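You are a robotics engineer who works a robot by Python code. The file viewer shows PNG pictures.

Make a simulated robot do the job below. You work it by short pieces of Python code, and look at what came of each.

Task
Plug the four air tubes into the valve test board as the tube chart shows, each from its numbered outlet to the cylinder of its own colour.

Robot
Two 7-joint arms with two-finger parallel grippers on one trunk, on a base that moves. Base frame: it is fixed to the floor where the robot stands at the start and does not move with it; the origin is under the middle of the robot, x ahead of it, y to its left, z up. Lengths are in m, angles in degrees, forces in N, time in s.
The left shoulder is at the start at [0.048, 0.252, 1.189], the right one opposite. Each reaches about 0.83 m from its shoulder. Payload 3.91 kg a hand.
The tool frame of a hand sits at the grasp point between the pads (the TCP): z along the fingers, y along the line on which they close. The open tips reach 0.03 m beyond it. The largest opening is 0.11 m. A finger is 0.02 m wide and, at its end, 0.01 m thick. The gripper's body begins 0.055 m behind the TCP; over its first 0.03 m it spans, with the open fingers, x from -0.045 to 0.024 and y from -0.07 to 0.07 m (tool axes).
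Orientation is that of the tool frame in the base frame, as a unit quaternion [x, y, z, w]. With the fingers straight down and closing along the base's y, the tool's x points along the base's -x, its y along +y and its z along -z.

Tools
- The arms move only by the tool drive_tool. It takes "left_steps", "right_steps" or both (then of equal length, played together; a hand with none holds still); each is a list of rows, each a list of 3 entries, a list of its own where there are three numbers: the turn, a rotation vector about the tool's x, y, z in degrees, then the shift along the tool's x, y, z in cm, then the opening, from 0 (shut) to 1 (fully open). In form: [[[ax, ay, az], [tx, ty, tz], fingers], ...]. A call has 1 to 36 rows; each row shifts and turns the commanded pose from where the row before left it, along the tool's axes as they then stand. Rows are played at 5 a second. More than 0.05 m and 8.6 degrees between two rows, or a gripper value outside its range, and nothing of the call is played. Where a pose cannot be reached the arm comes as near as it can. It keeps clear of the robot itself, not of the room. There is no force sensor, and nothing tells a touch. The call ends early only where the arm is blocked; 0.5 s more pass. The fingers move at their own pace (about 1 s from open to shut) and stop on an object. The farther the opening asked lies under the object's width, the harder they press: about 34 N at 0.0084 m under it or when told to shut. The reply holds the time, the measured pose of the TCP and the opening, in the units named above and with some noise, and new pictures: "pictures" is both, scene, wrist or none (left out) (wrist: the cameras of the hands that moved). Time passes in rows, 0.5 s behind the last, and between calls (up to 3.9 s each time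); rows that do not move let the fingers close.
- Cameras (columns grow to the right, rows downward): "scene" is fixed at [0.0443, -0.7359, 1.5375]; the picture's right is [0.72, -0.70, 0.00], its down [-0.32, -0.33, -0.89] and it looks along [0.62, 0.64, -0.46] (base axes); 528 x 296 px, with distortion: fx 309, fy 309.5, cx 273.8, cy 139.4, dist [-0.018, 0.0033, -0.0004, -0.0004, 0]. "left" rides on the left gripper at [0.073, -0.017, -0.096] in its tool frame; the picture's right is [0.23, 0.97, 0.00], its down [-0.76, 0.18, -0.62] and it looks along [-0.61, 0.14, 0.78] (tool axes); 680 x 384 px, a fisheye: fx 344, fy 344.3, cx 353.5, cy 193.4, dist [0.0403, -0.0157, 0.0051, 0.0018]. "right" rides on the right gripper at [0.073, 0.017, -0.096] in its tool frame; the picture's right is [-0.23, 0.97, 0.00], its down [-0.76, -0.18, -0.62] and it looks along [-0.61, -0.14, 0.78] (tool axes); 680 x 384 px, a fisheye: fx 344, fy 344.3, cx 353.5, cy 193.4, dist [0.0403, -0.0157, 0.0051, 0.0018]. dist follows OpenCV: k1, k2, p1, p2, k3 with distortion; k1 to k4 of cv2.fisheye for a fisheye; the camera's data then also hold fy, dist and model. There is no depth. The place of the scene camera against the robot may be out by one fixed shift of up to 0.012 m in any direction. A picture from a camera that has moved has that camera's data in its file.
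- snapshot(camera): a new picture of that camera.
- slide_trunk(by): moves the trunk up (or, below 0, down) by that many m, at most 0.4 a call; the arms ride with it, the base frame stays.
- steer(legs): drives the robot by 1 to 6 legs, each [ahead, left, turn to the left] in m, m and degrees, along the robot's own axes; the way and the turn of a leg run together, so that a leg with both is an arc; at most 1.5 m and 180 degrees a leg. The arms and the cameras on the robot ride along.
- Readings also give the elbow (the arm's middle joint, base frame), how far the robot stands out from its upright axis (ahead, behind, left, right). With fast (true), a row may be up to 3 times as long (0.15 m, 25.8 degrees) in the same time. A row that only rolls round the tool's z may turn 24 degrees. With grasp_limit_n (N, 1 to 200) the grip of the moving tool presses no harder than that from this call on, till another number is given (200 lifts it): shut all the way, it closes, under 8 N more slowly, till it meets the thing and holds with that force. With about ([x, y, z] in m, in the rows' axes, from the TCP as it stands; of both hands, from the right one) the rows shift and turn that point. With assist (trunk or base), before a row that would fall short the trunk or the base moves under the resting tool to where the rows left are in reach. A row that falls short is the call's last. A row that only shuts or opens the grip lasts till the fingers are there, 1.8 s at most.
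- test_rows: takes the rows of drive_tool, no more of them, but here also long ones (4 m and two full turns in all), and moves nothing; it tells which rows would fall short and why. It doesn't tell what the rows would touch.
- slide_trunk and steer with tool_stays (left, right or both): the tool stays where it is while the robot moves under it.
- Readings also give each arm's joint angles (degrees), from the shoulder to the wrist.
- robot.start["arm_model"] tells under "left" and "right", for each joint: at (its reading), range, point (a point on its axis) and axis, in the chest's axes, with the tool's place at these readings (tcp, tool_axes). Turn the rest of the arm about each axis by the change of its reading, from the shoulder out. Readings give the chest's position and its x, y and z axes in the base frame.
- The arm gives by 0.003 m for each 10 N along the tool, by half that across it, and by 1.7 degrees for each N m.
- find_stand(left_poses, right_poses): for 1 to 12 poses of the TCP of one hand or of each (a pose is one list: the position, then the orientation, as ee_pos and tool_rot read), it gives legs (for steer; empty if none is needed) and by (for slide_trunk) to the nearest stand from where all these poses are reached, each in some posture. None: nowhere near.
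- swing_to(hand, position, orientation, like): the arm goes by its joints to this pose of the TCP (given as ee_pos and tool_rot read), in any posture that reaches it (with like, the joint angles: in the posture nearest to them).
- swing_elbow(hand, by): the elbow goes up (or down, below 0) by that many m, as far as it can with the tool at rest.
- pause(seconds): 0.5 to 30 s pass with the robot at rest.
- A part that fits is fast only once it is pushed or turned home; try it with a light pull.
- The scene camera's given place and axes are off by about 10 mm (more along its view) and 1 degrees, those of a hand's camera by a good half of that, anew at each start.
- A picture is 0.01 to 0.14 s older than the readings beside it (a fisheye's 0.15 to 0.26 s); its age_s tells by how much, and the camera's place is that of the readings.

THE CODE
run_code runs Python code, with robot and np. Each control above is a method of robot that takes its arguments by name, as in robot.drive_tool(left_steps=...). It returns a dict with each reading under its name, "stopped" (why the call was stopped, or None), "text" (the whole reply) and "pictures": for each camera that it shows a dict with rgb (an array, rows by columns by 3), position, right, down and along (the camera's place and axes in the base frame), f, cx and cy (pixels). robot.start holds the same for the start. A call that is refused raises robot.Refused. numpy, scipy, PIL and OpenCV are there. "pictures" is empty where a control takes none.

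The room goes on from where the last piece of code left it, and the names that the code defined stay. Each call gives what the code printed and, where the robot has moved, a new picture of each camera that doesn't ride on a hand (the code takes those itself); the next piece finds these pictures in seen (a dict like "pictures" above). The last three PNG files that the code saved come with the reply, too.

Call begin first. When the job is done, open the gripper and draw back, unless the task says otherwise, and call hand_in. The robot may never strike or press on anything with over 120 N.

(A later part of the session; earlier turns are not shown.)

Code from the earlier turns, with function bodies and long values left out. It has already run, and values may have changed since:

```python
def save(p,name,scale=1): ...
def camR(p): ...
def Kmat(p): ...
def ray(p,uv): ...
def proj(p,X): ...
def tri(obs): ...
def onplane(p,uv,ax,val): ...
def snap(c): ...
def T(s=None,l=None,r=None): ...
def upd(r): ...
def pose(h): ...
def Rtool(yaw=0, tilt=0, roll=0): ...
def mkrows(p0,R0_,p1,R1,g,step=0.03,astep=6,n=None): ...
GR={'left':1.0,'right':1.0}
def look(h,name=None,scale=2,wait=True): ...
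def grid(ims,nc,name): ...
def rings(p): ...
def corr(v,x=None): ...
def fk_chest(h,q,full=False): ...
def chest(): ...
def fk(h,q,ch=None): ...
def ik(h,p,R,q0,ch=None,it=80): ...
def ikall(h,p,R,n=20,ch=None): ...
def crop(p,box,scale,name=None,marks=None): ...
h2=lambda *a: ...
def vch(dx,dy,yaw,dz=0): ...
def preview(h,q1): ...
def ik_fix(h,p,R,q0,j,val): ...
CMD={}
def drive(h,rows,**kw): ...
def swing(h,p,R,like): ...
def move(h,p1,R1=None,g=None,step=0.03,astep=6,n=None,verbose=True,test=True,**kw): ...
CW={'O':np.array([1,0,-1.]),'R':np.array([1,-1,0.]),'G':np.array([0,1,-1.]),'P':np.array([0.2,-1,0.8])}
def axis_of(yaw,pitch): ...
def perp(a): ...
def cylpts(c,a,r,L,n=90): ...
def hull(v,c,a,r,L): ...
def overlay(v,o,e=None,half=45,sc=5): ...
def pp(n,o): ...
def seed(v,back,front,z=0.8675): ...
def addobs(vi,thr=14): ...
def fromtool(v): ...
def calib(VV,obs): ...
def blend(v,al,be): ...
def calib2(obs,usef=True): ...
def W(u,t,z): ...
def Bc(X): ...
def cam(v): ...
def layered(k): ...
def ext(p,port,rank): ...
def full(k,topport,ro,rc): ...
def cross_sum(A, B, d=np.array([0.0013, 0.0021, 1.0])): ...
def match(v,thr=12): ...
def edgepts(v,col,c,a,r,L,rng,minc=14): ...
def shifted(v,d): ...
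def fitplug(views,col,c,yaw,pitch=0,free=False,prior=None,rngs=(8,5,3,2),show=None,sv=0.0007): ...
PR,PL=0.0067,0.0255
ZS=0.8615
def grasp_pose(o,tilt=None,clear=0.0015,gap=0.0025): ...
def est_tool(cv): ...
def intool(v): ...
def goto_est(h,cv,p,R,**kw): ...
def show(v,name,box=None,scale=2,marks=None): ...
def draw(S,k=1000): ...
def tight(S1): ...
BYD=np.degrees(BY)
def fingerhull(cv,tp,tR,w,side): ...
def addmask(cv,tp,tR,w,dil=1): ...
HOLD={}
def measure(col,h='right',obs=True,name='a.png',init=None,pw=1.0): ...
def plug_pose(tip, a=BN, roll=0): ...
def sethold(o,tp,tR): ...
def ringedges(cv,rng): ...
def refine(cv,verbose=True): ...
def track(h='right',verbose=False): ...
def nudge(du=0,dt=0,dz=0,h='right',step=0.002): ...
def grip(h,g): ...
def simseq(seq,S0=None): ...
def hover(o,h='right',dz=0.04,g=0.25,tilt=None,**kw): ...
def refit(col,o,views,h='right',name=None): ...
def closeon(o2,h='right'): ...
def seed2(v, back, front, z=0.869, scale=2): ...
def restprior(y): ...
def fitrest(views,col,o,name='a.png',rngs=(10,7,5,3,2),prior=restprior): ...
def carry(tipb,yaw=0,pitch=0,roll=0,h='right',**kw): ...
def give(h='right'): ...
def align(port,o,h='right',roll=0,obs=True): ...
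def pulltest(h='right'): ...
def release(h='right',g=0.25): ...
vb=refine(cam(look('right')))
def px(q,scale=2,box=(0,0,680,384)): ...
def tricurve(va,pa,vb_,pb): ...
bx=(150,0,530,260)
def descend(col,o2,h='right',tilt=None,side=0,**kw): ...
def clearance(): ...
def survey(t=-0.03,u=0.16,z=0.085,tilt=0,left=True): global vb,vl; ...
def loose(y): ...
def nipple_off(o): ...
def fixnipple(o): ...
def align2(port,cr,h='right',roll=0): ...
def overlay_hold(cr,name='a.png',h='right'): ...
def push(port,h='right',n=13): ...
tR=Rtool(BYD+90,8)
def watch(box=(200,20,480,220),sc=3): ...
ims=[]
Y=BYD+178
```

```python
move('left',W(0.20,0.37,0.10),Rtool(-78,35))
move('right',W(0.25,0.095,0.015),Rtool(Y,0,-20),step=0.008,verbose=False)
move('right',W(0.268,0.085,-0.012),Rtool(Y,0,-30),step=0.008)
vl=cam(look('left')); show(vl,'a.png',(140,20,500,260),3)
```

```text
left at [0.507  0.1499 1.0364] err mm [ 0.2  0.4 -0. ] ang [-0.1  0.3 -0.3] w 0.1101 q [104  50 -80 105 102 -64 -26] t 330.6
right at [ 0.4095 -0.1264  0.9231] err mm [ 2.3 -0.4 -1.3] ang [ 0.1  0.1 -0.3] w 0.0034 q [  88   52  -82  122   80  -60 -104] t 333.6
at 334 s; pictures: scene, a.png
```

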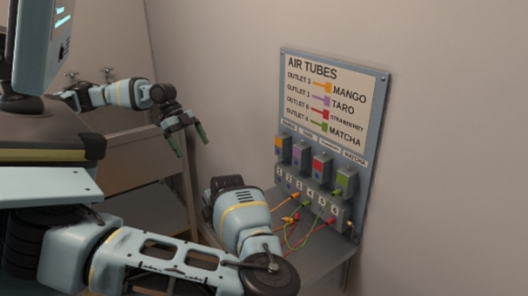

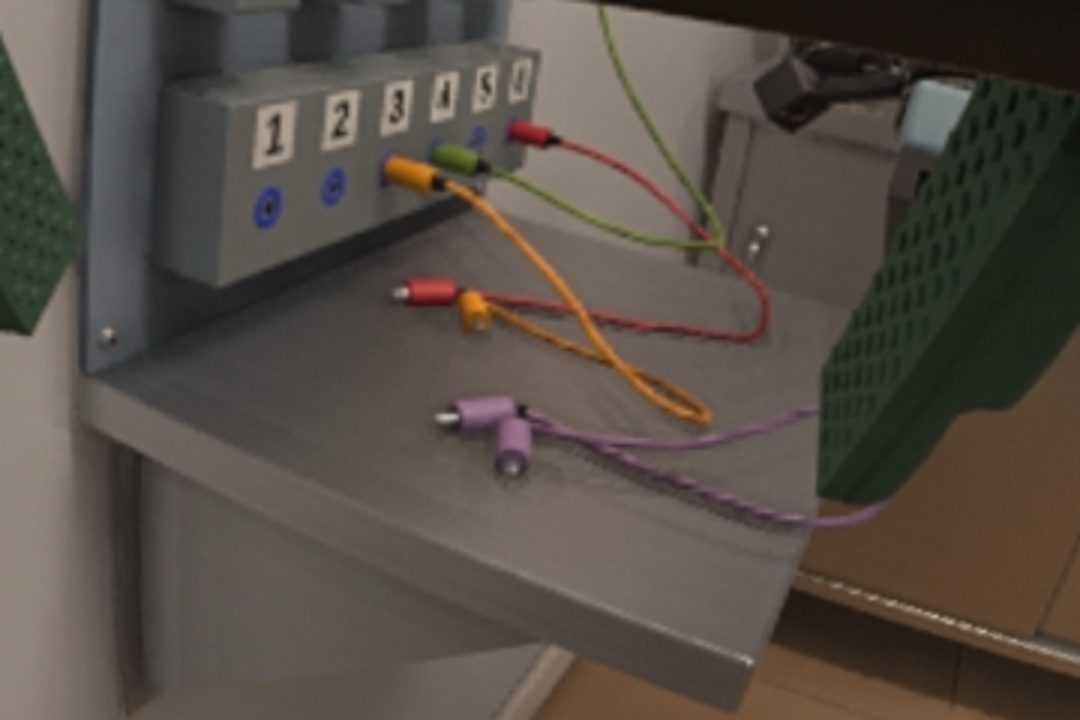

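```python
ims=[]
move('right',W(0.27,0.055,0.01),Rtool(Y,0,-30),step=0.006,verbose=False); ims.append(watch((160,40,460,220),3))
move('right',W(0.275,0.03,0.02),Rtool(Y,0,-30),step=0.006); ims.append(watch((160,40,460,220),3))
grid(ims,2,'a.png')
```

```text
right at [ 0.3954 -0.1789  0.954 ] err mm [ 1.3  1.  -2.4] ang [-0.  -0.  -0.3] w 0.0034 q [  89   63  -78  127   88  -61 -111] t 337.7
at 338 s; pictures: scene, a.png
```

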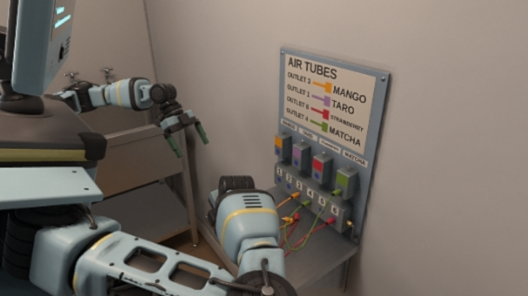

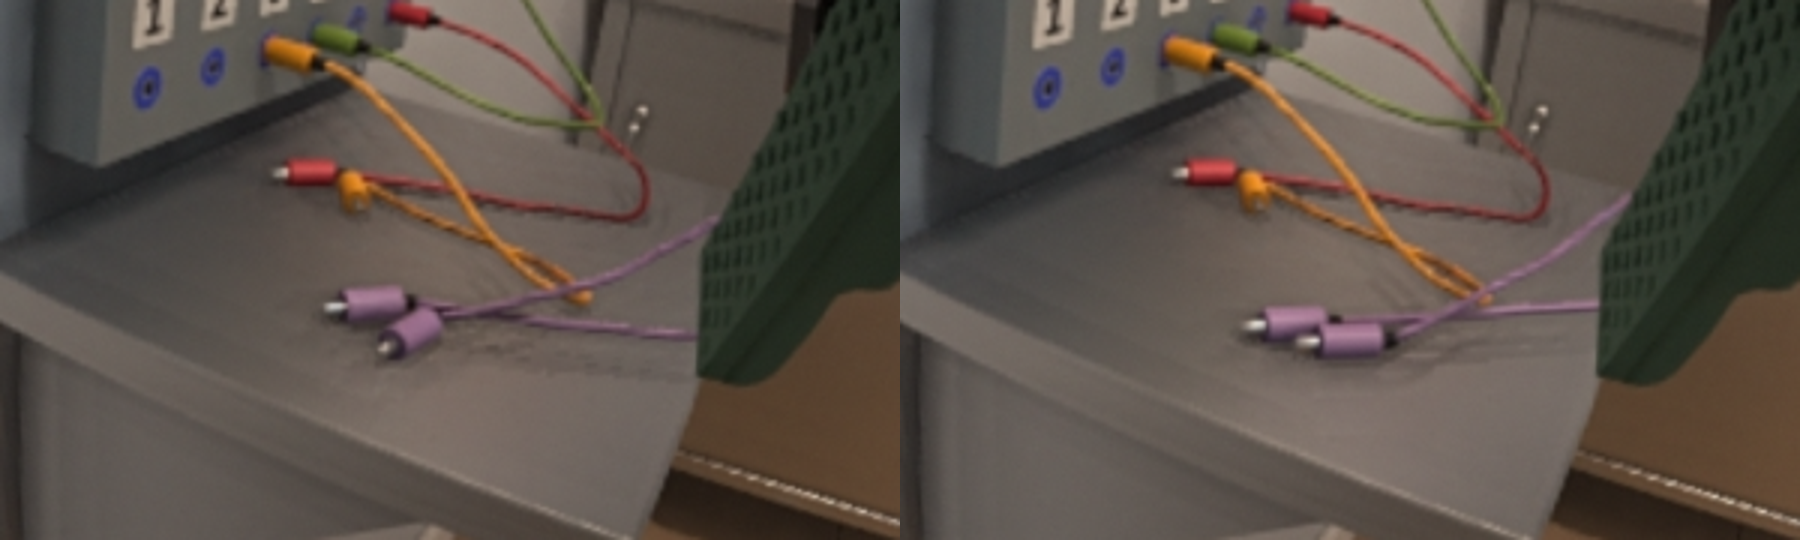

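```python
ims=[]
move('right',W(0.275,0.015,0.04),Rtool(Y-25,-25,-20),step=0.006,astep=3); ims.append(watch((160,40,460,220),3))
move('right',W(0.25,0.04,-0.01),Rtool(Y-25,-15,-10),step=0.006,astep=3); ims.append(watch((160,40,460,220),3))
grid(ims,2,'a.png')
```

```text
right at [ 0.3952 -0.1941  0.9745] err mm [ 2.8  0.7 -1.9] ang [-0.  -0.1 -0.1] w 0.0034 q [ 91  54 -82 144  45 -91 -55] t 341.6
right at [ 0.4217 -0.1728  0.9258] err mm [ 1.6 -0.  -0.6] ang [-0.1  0.1 -0.1] w 0.0034 q [ 92  46 -85 128  57 -89 -64] t 344.7
at 345 s; pictures: scene, a.png
```

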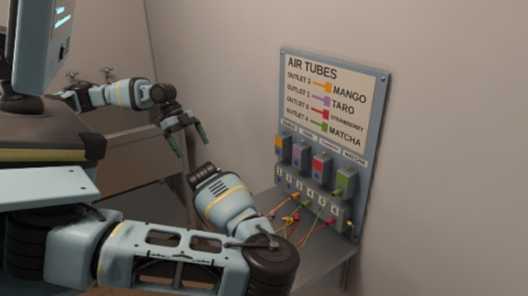

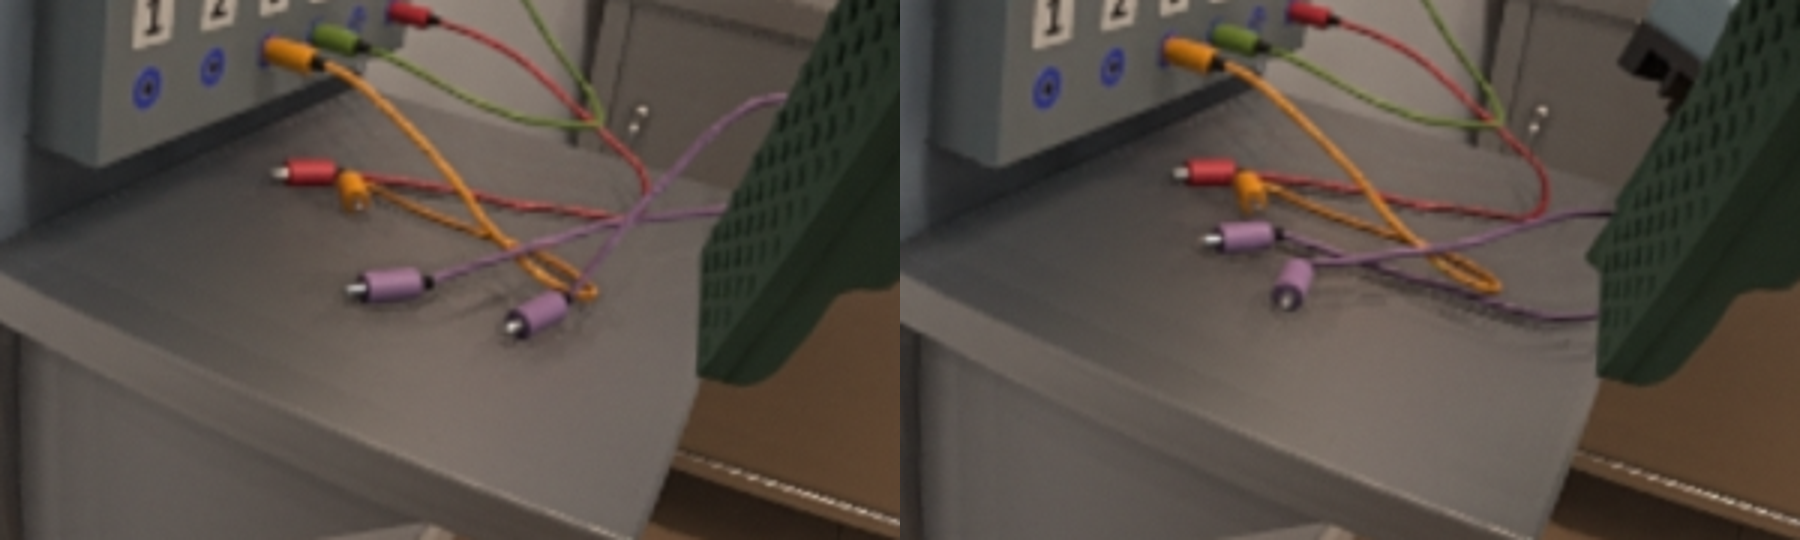

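```python
GR['right']=0.3; drive('right',[[[0,0,0],[0,0,0],0.3]],grasp_limit_n=200)
p,R=CMD['right']; move('right',p+[0,0,0.07],R,step=0.012)
move('right',W(0.19,0.04,0.11),Rtool(70,5),verbose=False)
move('right',W(0.17,0.05,0.11),Rtool(BYD,0),verbose=False)
move('left',W(0.16,0.29,0.06),Rtool(-80,35))
survey(t=0.05,u=0.18,z=0.10,tilt=-3,left=False); show(vl,'a.png',(150,0,530,260),3)
```

```text
right at [ 0.4229 -0.1729  0.9957] err mm [ 2.8 -0.1 -0.7] ang [-0.  -0.1 -0.1] w 0.0326 q [ 99  46 -79 130  67 -95 -64] t 347.5
left at [0.537  0.0646 0.9972] err mm [-0.6 -1.   0.8] ang [ 0.3 -0.1  0.3] w 0.1101 q [102  35 -83  95  96 -60 -24] t 354.7
at 357 s; pictures: scene, b.png, a.png
```

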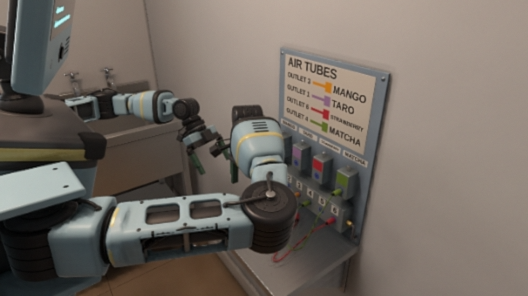

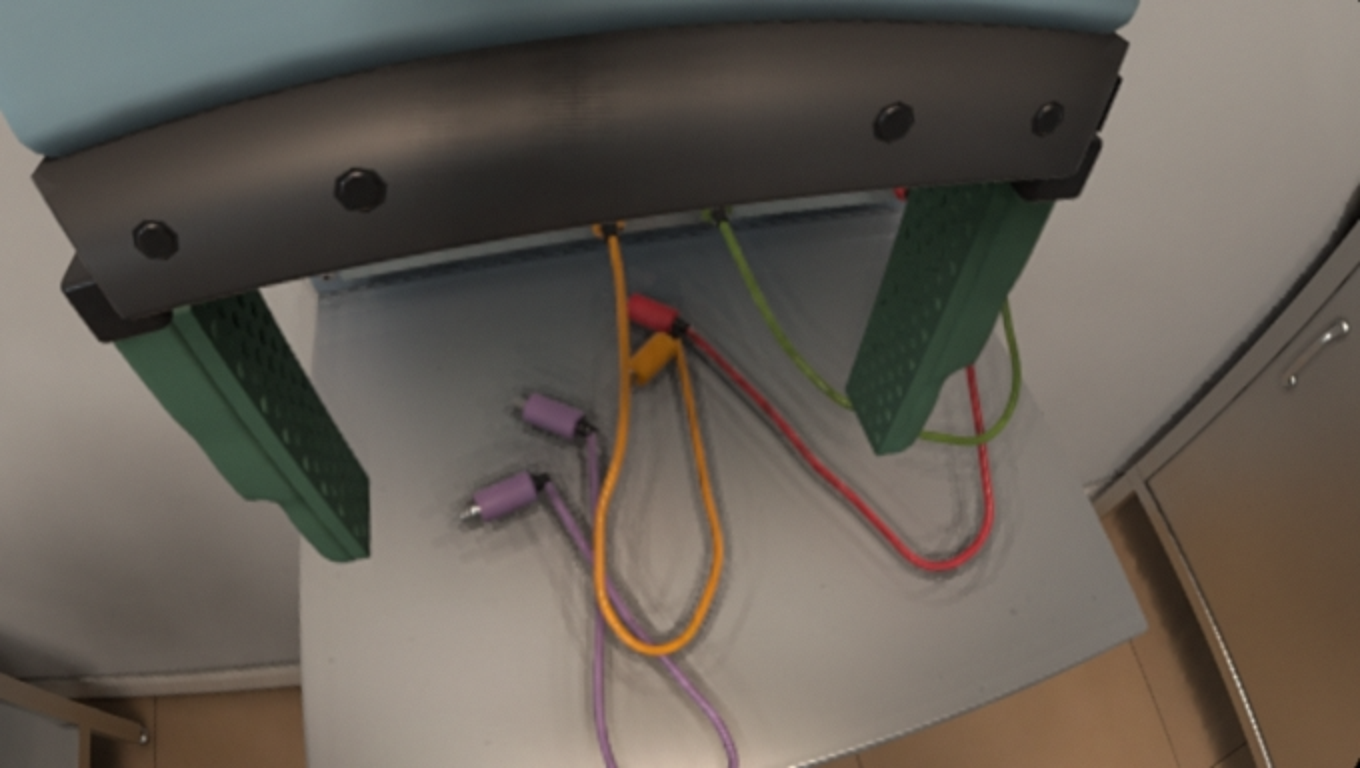

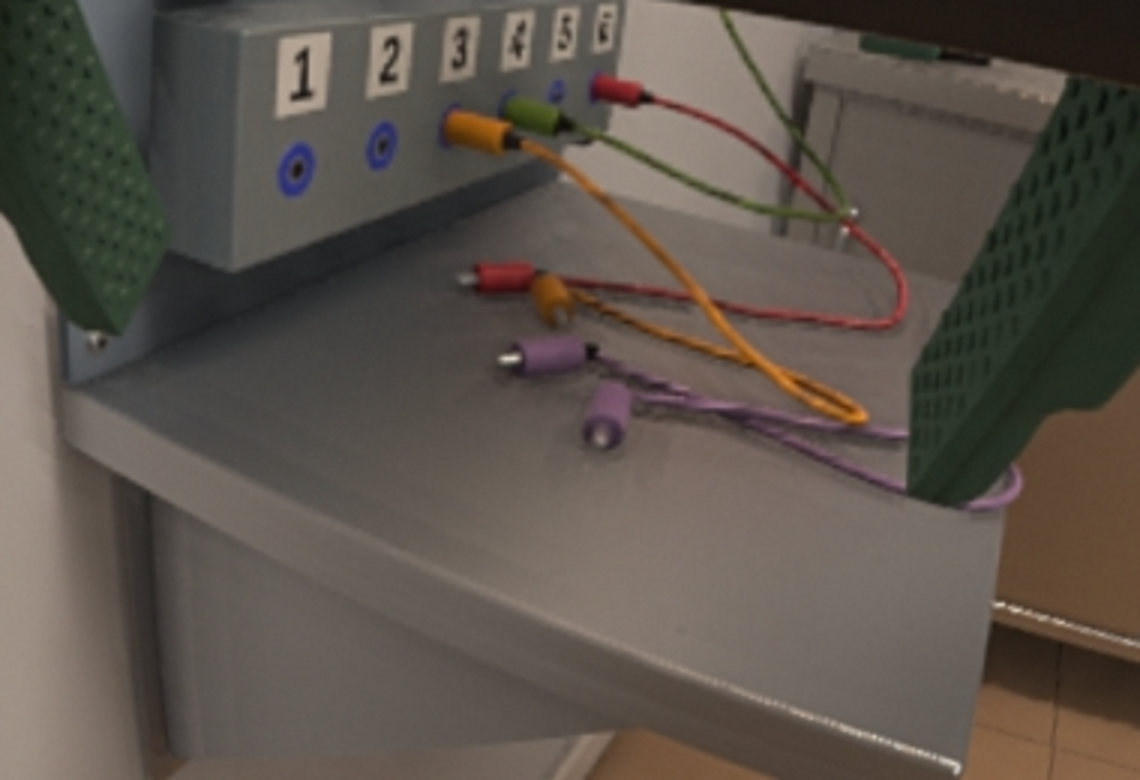

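```python
oP2=fitrest([vb,vl],'P',seed2(vb,(532,486),(481,506)),name='a.png',prior=loose)
oP1=fitrest([vb,vl],'P',seed2(vb,(580,423),(530,407)),name='b.png',prior=loose)
oO2=fitrest([vb,vl],'O',seed2(vb,(668,343),(637,375)),name=None,prior=loose)
oR2=fitrest([vb,vl],'R',seed2(vb,(673,321),(632,305)),name=None,prior=loose)
print('orange',tricurve(vb,[px(q) for q in [(618,280),(626,350),(622,430),(603,510),(602,590),(630,640)]],vl,[px(q,3,bx) for q in [(522,144),(580,178),(650,245),(720,325),(780,378),(840,412),(862,418)]]).round(3))
print('orangeB',[Bc(onplane(vb,px(q),2,ZS+0.005)).round(3) for q in [(683,350),(697,430),(712,510),(718,560)]])
print('red',[Bc(onplane(vb,px(q),2,ZS+0.005)).round(3) for q in [(700,342),(760,400),(815,465),(870,515),(920,560)]])
```

```text
fit [ 0.5649 -0.1384  0.869 ] yaw 99.2 pitch 0.7 r 0.0067 L 0.0255 [50, 22] 0.14
  shifts [-0.1 -0.4  0.3  0.2] board [ 0.1099  0.0904 -0.0674]
fit [ 0.5992 -0.1696  0.8688] yaw 46.1 pitch -1.4 r 0.0067 L 0.0255 [45, 29] 0.14
  shifts [-0.  -0.2  0.1  0.1] board [ 0.0724  0.0632 -0.0676]
fit [ 0.6146 -0.221   0.8698] yaw 121.5 pitch -2.4 r 0.0067 L 0.0255 [34, 19] 0.09
  shifts [-0.1 -0.1  0.1  0. ] board [ 0.0513  0.0139 -0.0666]
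fit [ 0.6449 -0.233   0.8691] yaw 41.4 pitch -1.6 r 0.0067 L 0.0255 [31, 26] 0.25
  shifts [-0.1 -0.2  0.2  0.2] board [ 0.0199  0.0054 -0.0673]
orange [[ 0.052  0.027 -0.005]
 [ 0.08   0.029 -0.017]
 [ 0.108  0.037 -0.031]
 [ 0.136  0.05  -0.043]
 [ 0.164  0.057 -0.053]
 [ 0.184  0.05  -0.06 ]]
orangeB [array([ 0.045, -0.006, -0.07 ]), array([ 0.092, -0.001, -0.07 ]), array([ 0.133,  0.003, -0.07 ]), array([ 0.156,  0.007, -0.07 ])]
red [array([ 0.042, -0.016, -0.07 ]), array([ 0.083, -0.035, -0.07 ]), array([ 0.123, -0.049, -0.07 ]), array([ 0.153, -0.065, -0.07 ]), array([ 0.179, -0.08 , -0.07 ])]
at 357 s; pictures: a.png, b.png
```

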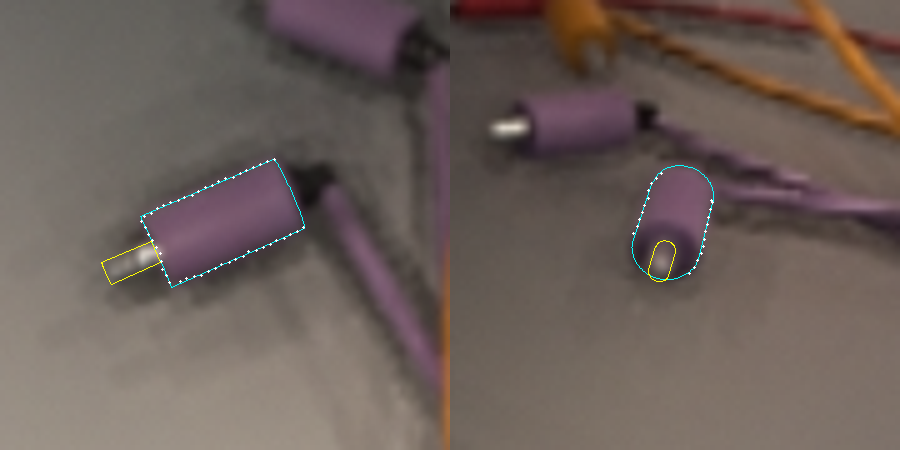

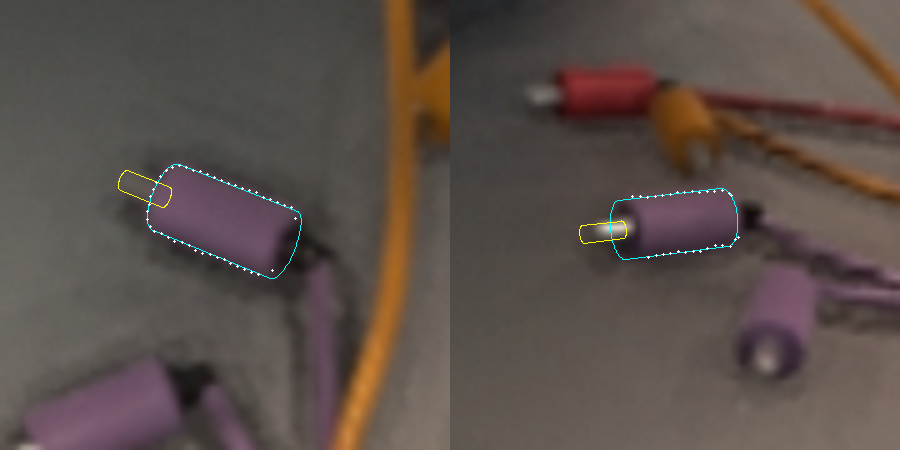

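```python
grip('right',0.24)
gp,gR=grasp_pose(oP2,tilt=27,gap=0.003)
move('right',gp+[-0.02,0,0.11],gR)
move('right',gp+[0,0,0.04],gR,step=0.012)
v=look('right'); cv=refine(cam(v),False); vl2=refine(cam(look('left',wait=False)),False)
o3=fitrest([cv,vb,vl],'P',oP2,name='a.png',rngs=(6,4,2))
show(vl2,'b.png',(150,0,530,260),3)
```

```text
right at [ 0.5496 -0.1495  1.0044] err mm [2.6 1.5 0.1] ang [-0.   0.   0.1] w 0.0266 q [ 95  36 -67  84  97 -85 -54] t 362.1
right at [ 0.5691 -0.1509  0.9334] err mm [ 2.1  0.1 -0.9] ang [ 0.1 -0.  -0.1] w 0.0266 q [ 90  33 -70  76  95 -80 -61] t 363.9
fit [ 0.5648 -0.1392  0.8686] yaw 99.1 pitch -1.0 r 0.0067 L 0.0255 [74, 50, 21] 0.16
  shifts [-0.5  0.4 -0.7 -0.6  0.   0.1] board [ 0.11    0.0896 -0.0678]
at 364 s; pictures: scene, a.png, b.png
```

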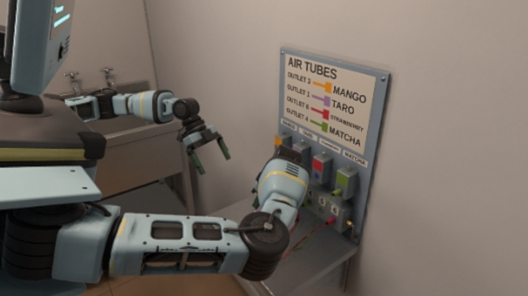

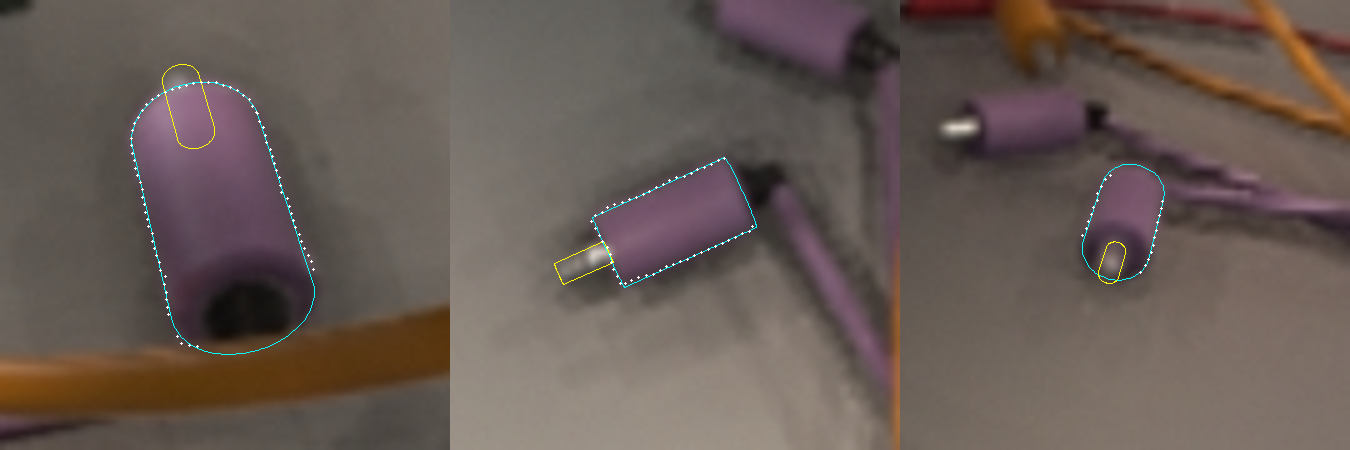

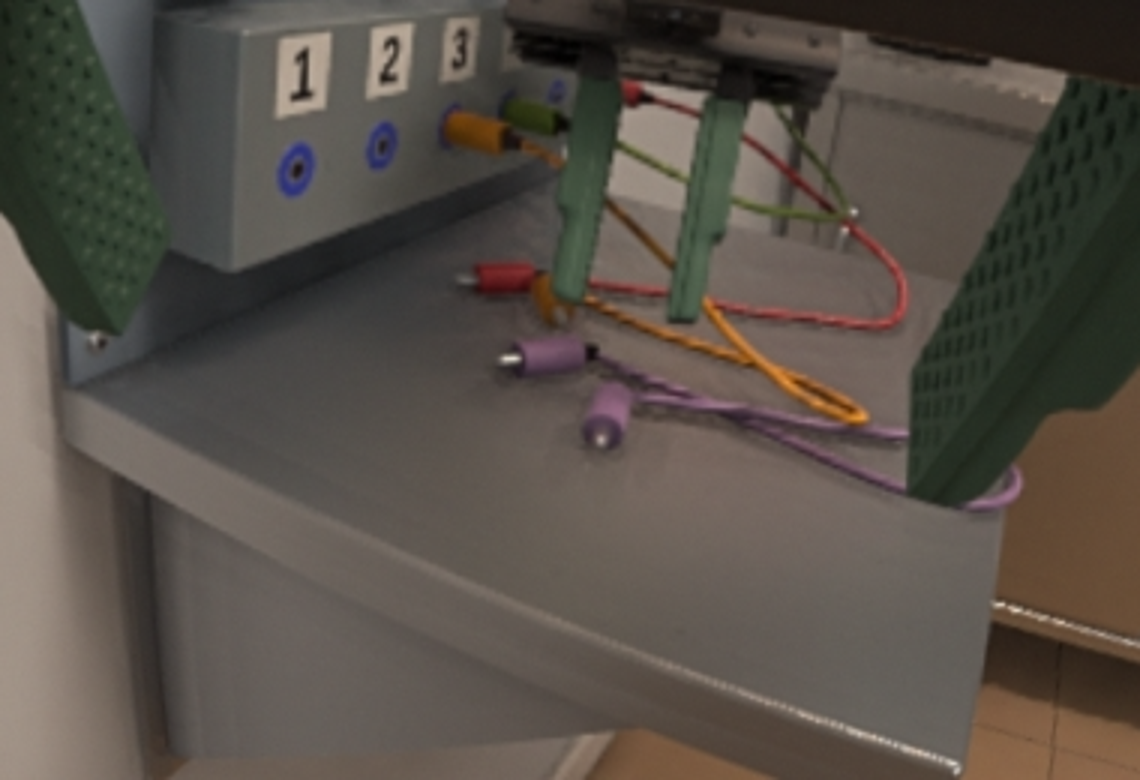

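```python
a=descend('P',o3,tilt=27,gap=0.003); vl2=cam(look('left',wait=False)); b=closeon(o3); grid([a,b],2,'a.png'); show(vl2,'b.png',(200,30,480,230),3)
```

```text
right at [ 0.5678 -0.1509  0.8943] err mm [ 1.4  1.  -0.9] ang [0.  0.1 0.1] w 0.0266 q [ 87  32 -70  74  93 -77 -64] t 365.7
plug in tool [ 1.5  0.1 28.7] lowest finger corner mm 2.1
width 0.0123
at 367 s; pictures: scene, a.png, b.png
```

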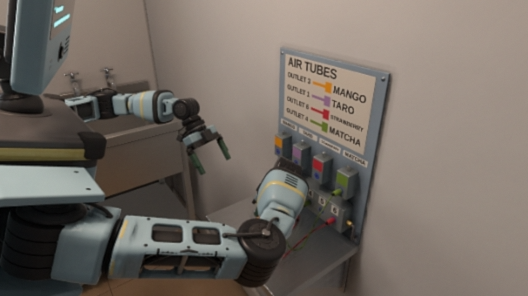

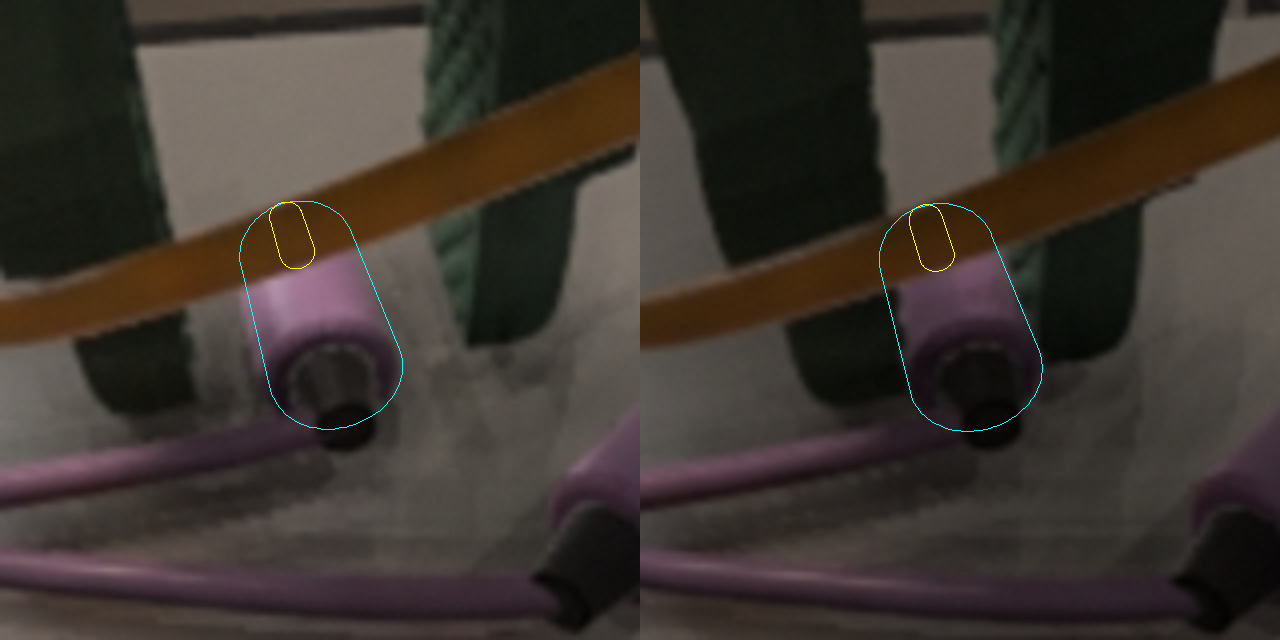

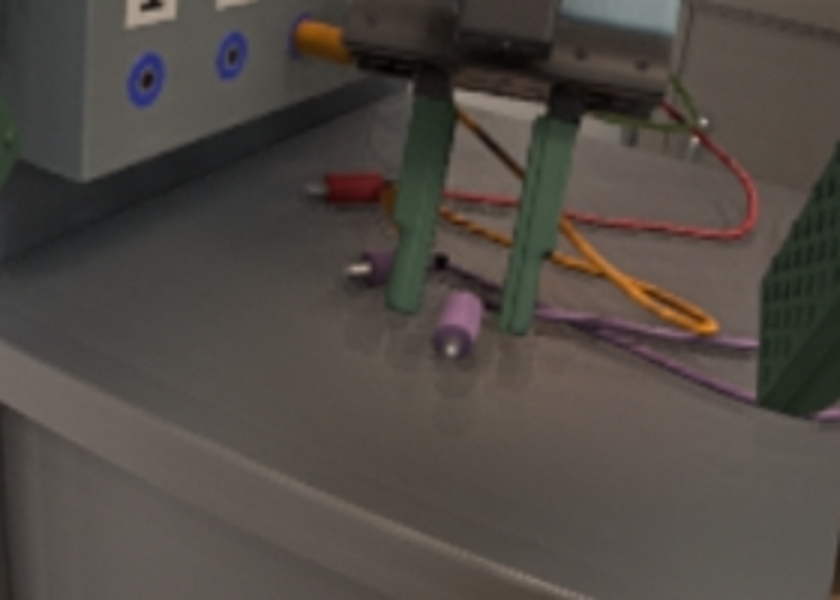

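```python
carry((0.12,0.16,-0.045),100)
carry((0.11,0.15,0.0),60)
carry((0.06,0.13,0.0),10)
carry((0.016,0.125,0.0),0)
move('left',W(0.085,0.29,0.035),Rtool(-86,55))
o=measure('P'); fixnipple(o)
show(o['views'][1],'b.png')
```

```text
right at [ 0.565  -0.1023  0.9188] err mm [0.1 0.2 1.3] ang [-0.1 -0.1  0. ] w 0.0124 q [ 89  29 -72  78  91 -74 -51] t 368.6
right at [ 0.5531 -0.1054  0.9614] err mm [ 2.   1.5 -1.1] ang [ 0.1 -0.2 -0. ] w 0.0124 q [ 90  36 -72  99  71 -69   6] t 370.6
right at [ 0.5863 -0.1068  0.9624] err mm [ 1.7  0.  -0.1] ang [-0.  -0.1 -0.1] w 0.0124 q [ 91  27 -73  96  48 -85  61] t 373.0
right at [ 0.6294 -0.1095  0.9605] err mm [ 1.5  1.2 -2. ] ang [-0.2 -0.1  0.1] w 0.0124 q [ 92  21 -72  84  46 -86  64] t 374.1
left at [0.6128 0.0584 0.9722] err mm [0.7 1.3 0.8] ang [-0.1 -0.   0.1] w 0.1101 q [ 90  27 -71  68 116 -58 -62] t 375.4
right rings ['o1', 'o2', 'o3', 'o4', 'o5', 'o6'] mad 0.19 [-0.04 -0.    0.06] [-0.2  0.6 -0.   0.1]
left rings ['cO', 'cP', 'o1', 'o2'] mad 0.37 [-0.11  0.05 -0.13] [-0.9 -0.2 -0.1  0.2]
in tool c [ 0.3 -0.  28.2] rel tilt 24.4 side 0.3 | tip board mm [ 13.8 125.1   1.5] yaw 0.3 pitch 3.7 [10, 10] 0.39
nipple off mm 0.93 contrast 7
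at 376 s; pictures: scene, a.png, b.png
```

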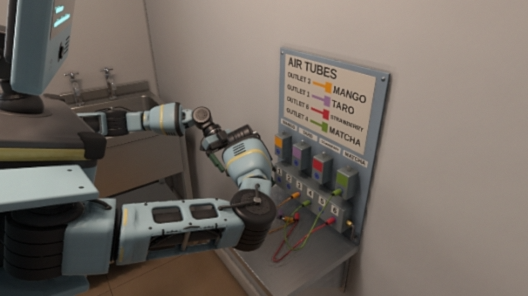

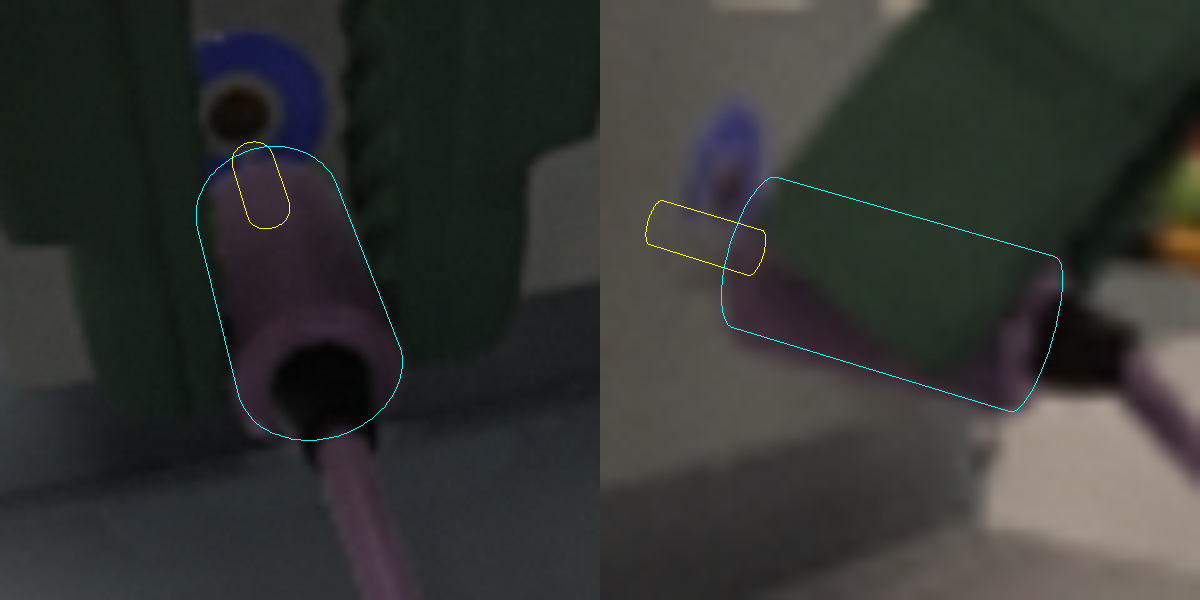

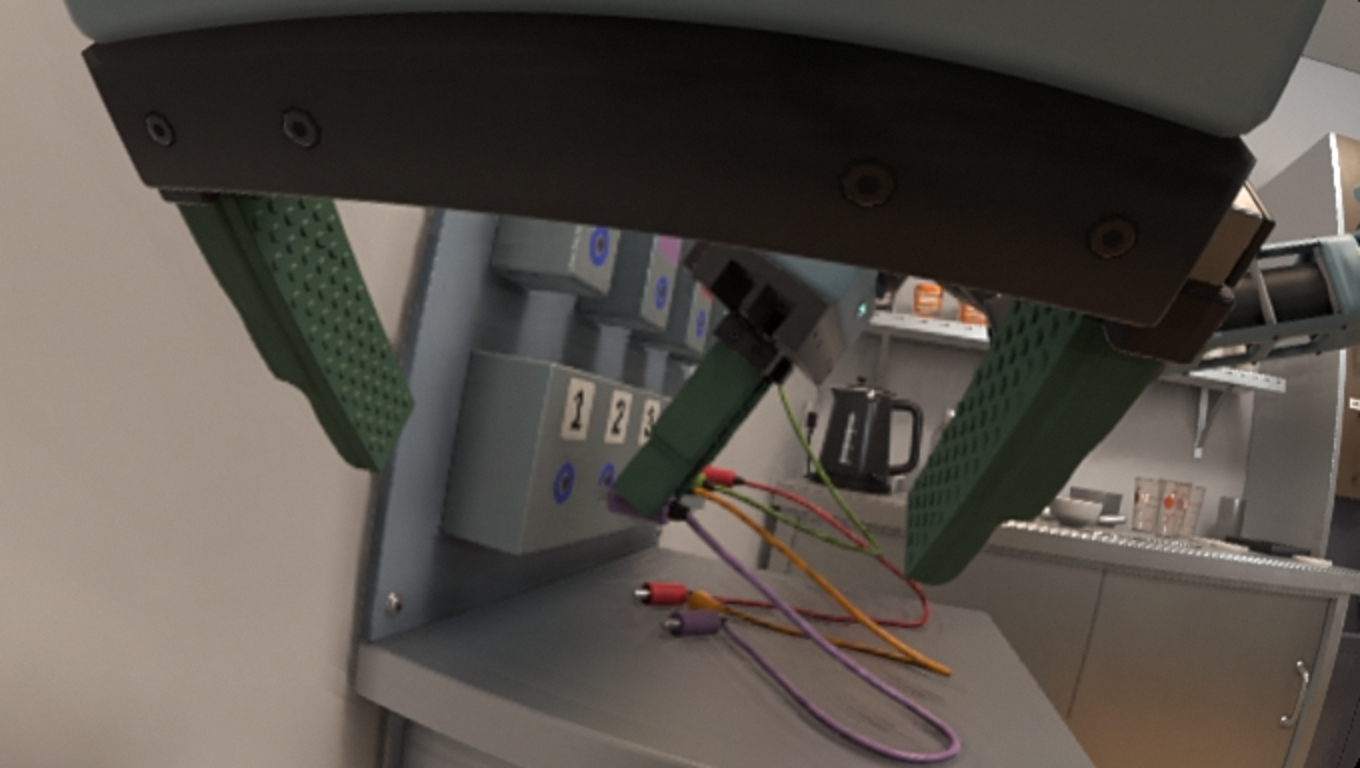

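```python
CW['P']=np.array([1.6,-1.9,0.3])
HOLD['c']=np.array([0.001,0,0.029]); HOLD['a']=np.array([-np.cos(np.radians(28)),0,np.sin(np.radians(28))])
o=measure('P'); fixnipple(o); print(clearance())
grid([np.ascontiguousarray(np.clip(overlay(vv,o,edgepts(vv,'P',o['c'],o['a'],PR,PL,2),half=hf,sc=sc)[::-1,::-1]*1.7,0,255).astype(np.uint8)) for vv,(hf,sc) in zip(o['views'],[(60,5),(30,10)])],2,'a.png')
```

```text
right rings ['o1', 'o2', 'o3', 'o4', 'o5', 'o6'] mad 0.18 [-0.03  0.    0.07] [-0.2  0.7 -0.2  0.1]
left rings ['cO', 'cP', 'o1', 'o2'] mad 0.39 [-0.09  0.05 -0.1 ] [-0.9 -0.3  0.   0.2]
in tool c [ 1.2 -0.  29.1] rel tilt 25.2 side 0.2 | tip board mm [ 14.3 125.1   0.1] yaw 0.2 pitch 2.9 [53, 18] 0.29
nipple off mm 0.47 contrast 9
2.4339786805391284
at 376 s; pictures: scene, a.png
```

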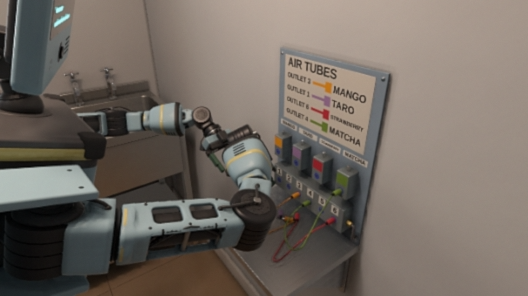

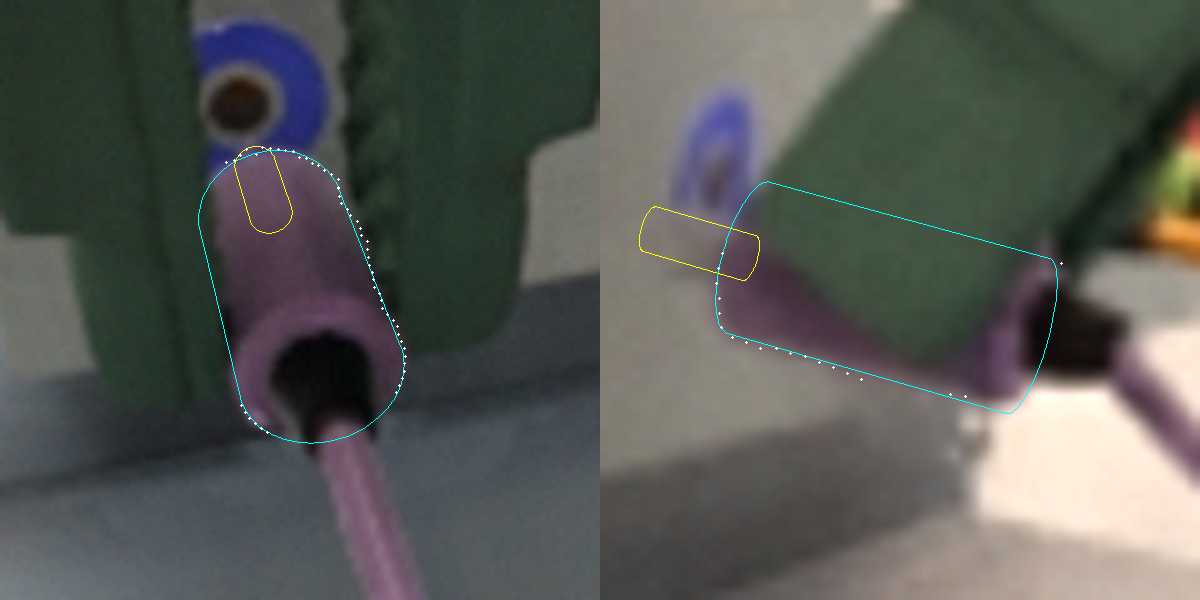

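```python
HOLD['a']=np.array([-np.cos(np.radians(26.2)),0,np.sin(np.radians(26.2))])
cr=align2('o1',o['cr']); overlay_hold(cr,'b.png')
ok,cr=push('o1'); print(ok); overlay_hold(cr)
```

```text
tip cam [  5.6 126.2   1.8] cmd [  6.2 124.9   0.9] meas-cmd [-0.2  2.  -0.4] pitch -0.0 w 0.0123
tip cam [  1.6 124.4  -1.2] cmd [  2.7 123.7  -0.8] meas-cmd [-1.   1.7 -0. ] pitch 0.1 w 0.0123
tip cam [  1.7 124.4  -1.2] cmd [  2.6 124.1  -0. ] meas-cmd [-0.9  1.2 -0.9] pitch 0.0 w 0.0123
tip cam [  1.  125.4  -0.1] cmd [  2.5 124.5   0.8] meas-cmd [-1.9  1.7 -0.5] pitch -0.1 w 0.0123
tip cam [ -0.9 124.7  -0.2] cmd [  0.5 124.5   0.8] meas-cmd [-1.   0.7 -1.5] pitch -0.2 w 0.0122
tip cam [ -2.4 124.7   0.1] cmd [ -1.5 124.5   0.8] meas-cmd [-0.3  0.5 -0.6] pitch -0.2 w 0.0122
tip cam [ -3.9 124.7  -0.1] cmd [ -3.5 124.5   0.8] meas-cmd [-1.4  0.4 -1.2] pitch -0.4 w 0.0122
tip cam [ -5.7 124.7  -0.2] cmd [ -5.5 124.5   0.8] meas-cmd [ 0.7  2.9 -1.6] pitch -0.4 w 0.0122
tip cam [ -6.9 124.8  -0.1] cmd [ -7.5 124.5   0.8] meas-cmd [ 1.8  1.1 -0.8] pitch -0.5 w 0.0122
tip cam [ -7.4 124.7  -0.2] cmd [ -9.5 124.5   0.8] meas-cmd [ 1.7  0.5 -2.4] pitch -0.9 w 0.0122
tip cam [ -8.4 124.7  -0.3] cmd [-11.5 124.5   0.8] meas-cmd [ 4.  -0.1 -1.9] pitch -1.1 w 0.0122
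tip cam [ -8.5 124.8  -0.1] cmd [-13.5 124.5   0.8] meas-cmd [ 5.6 -0.1 -1.9] pitch -1.2 w 0.0122
True
at 390 s; pictures: scene, b.png, a.png
```

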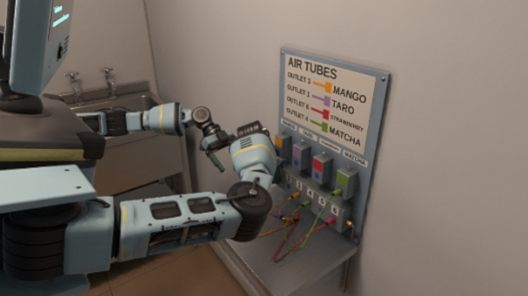

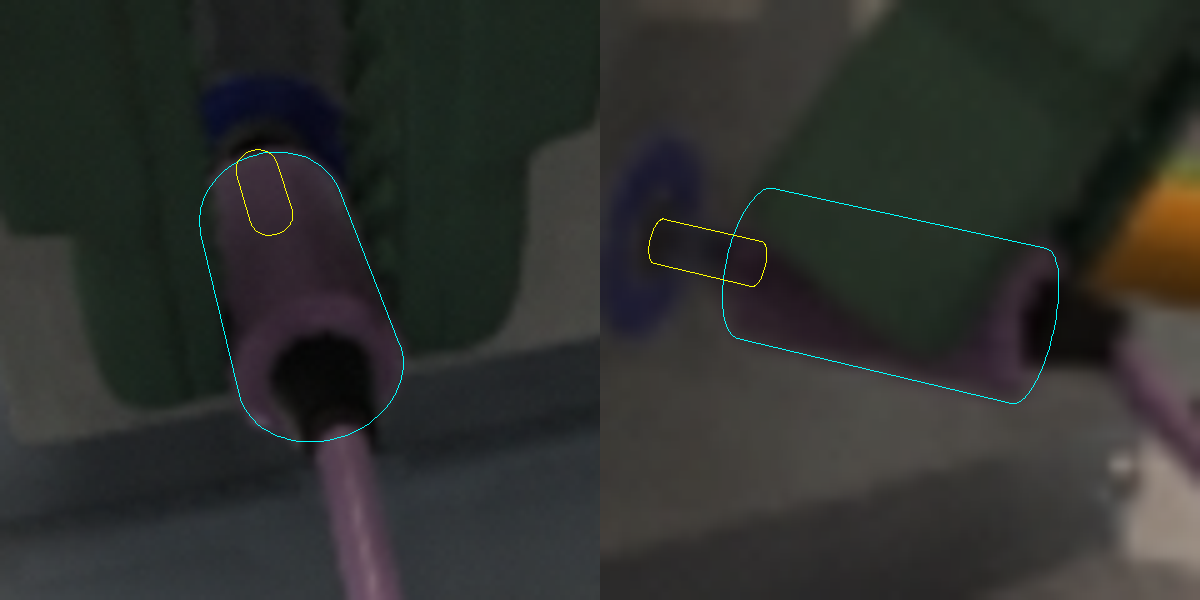

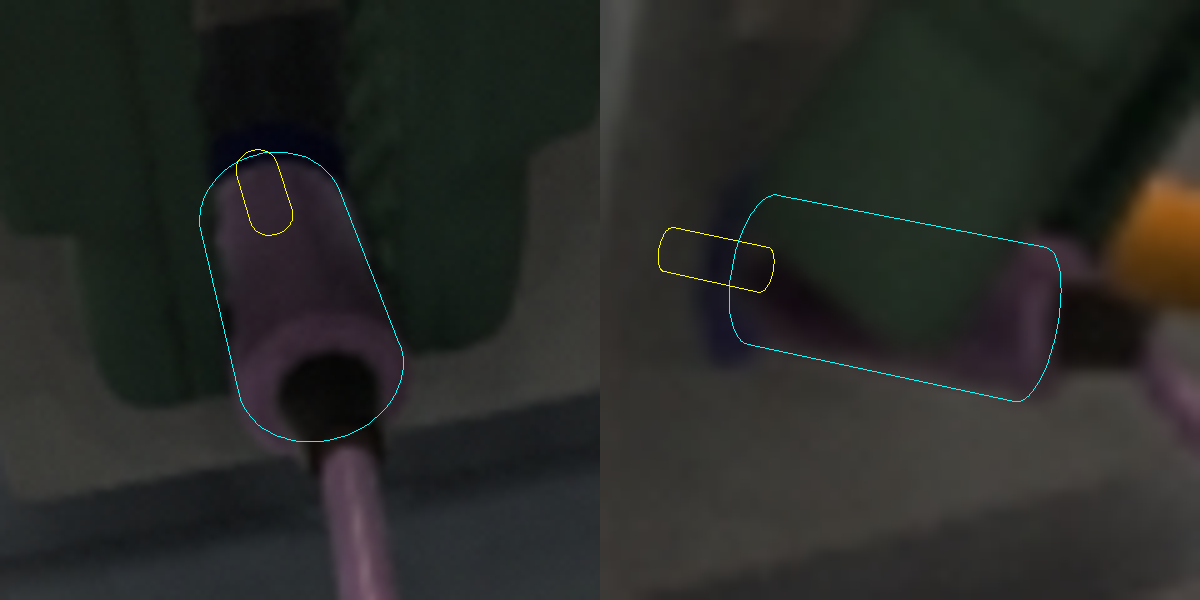

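```python
g=give()[0]; nudge(g-1.5); cr,b=track()
HOLD['c']=HOLD['c']-HOLD['a']*0.003
o=measure('P'); print(clearance())
```

```text
tip cam [ -8.7 124.8  -0. ] cmd [ -9.5 124.5   0.8] meas-cmd [ 1.5 -0.  -1.8] pitch -0.6 w 0.0122
right rings ['cG', 'cR', 'o2', 'o3', 'o4', 'o5', 'o6'] mad 0.22 [ 0.25 -0.03 -0.02] [0.8 0.8 0.7 0.1]
left rings ['cO', 'cP'] mad 0.44 [ 0.06 -0.18  0.03] [-0.9  0.3 -0.4 -0. ]
in tool c [ 3.3 -0.2 27.6] rel tilt 26.0 side -1.0 | tip board mm [ -6.1 124.2   0.4] yaw -0.9 pitch -0.3 [51, 13] 0.31
-0.0768388999546378
at 392 s; pictures: scene, a.png
```

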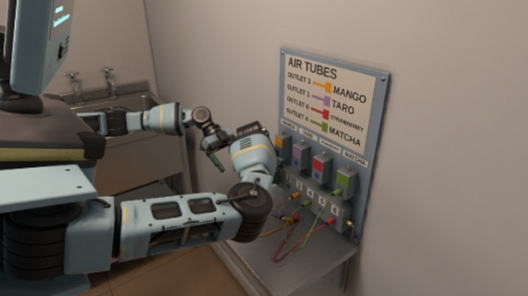

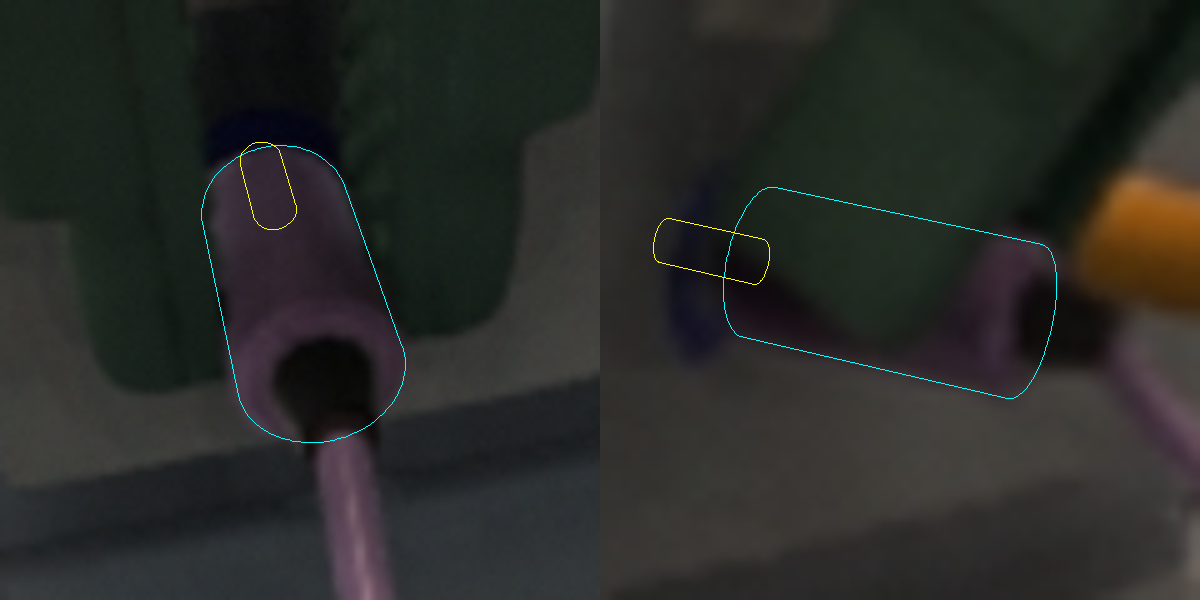

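```python
cr,b=track()
nudge(1.5,0,-0.7); cr,b=track()
nudge(1.5); cr,b=track()
nudge(0.8); cr,b=track()
```

```text
tip cam [ -6.2 124.1   0.4] cmd [ -6.9 123.9   1.2] meas-cmd [ 1.4 -0.  -1.7] pitch -0.4 w 0.0122
tip cam [ -6.2 124.1   0.3] cmd [ -5.4 123.9   0.5] meas-cmd [-0.1 -0.1 -1. ] pitch -0.1 w 0.0122
tip cam [ -6.2 124.1   0.3] cmd [ -3.9 123.9   0.5] meas-cmd [-1.5 -0.1 -1.1] pitch 0.3 w 0.0122
tip cam [ -6.2 124.1   0.3] cmd [ -3.1 123.9   0.5] meas-cmd [-2.4 -0.1 -1.1] pitch 0.3 w 0.0122
at 395 s; pictures: scene
```

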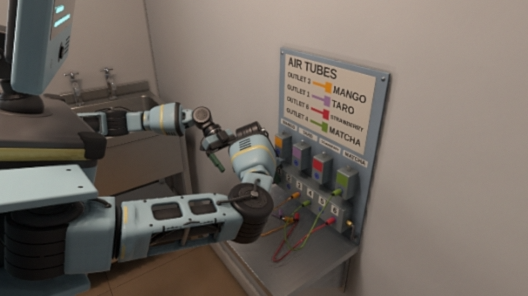

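```python
nudge(-1.2)
grip('right',0.17)
v=look('right'); cr=refine(cam(v))
HOLD['c']=np.array([-0.0025,0,0.0245]); HOLD['a']=np.array([-np.cos(np.radians(30)),0,np.sin(np.radians(30))]); print(clearance())
tp,tR=plug_pose(W(-0.0062,0.125,0)); goto_est('right',cr,tp,tR,step=0.003,astep=2)
cr,b=track(); nudge(0,(0.125-b[1])*1000,0); cr,b=track()
grip('right',0)
o=measure('P',name='b.png'); print(clearance())
```

```text
right rings ['cR', 'o2', 'o3', 'o4', 'o5', 'o6'] mad 0.21 [ 0.22 -0.13 -0.05] [0.1 1.7 0.2 0.1]
3.7548094716167086
right at [ 0.6463 -0.1126  0.9565] err mm [0.5 0.3 0.1] ang [-0.1 -0.1  0. ] w 0.0183 q [ 93  20 -73  80  44 -82  63] t 397.9
tip cam [ -4.7 125.4   1.2] cmd [ -4.3 124.8   0.2] meas-cmd [-0.7  0.2  0.2] pitch 0.3 w 0.0183
tip cam [ -4.7 125.5   1. ] cmd [ -4.3 124.4   0.2] meas-cmd [-0.6  0.6  0.1] pitch 0.3 w 0.0183
right rings ['o2', 'o3', 'o4', 'o5', 'o6'] mad 0.16 [-0.02  0.16  0.12] [ 0.5  0.5 -0.1  0.1]
left rings ['cO', 'cP', 'o1'] mad 0.26 [-0.07 -0.04 -0.2 ] [-1.9  0.2 -0.7 -0. ]
in tool c [-2.4 -0.2 24.9] rel tilt 28.7 side -0.3 | tip board mm [ -5.  124.9   1. ] yaw -0.1 pitch 1.5 [45, 4] 0.21
3.852528968469028
at 400 s; pictures: scene, b.png
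```

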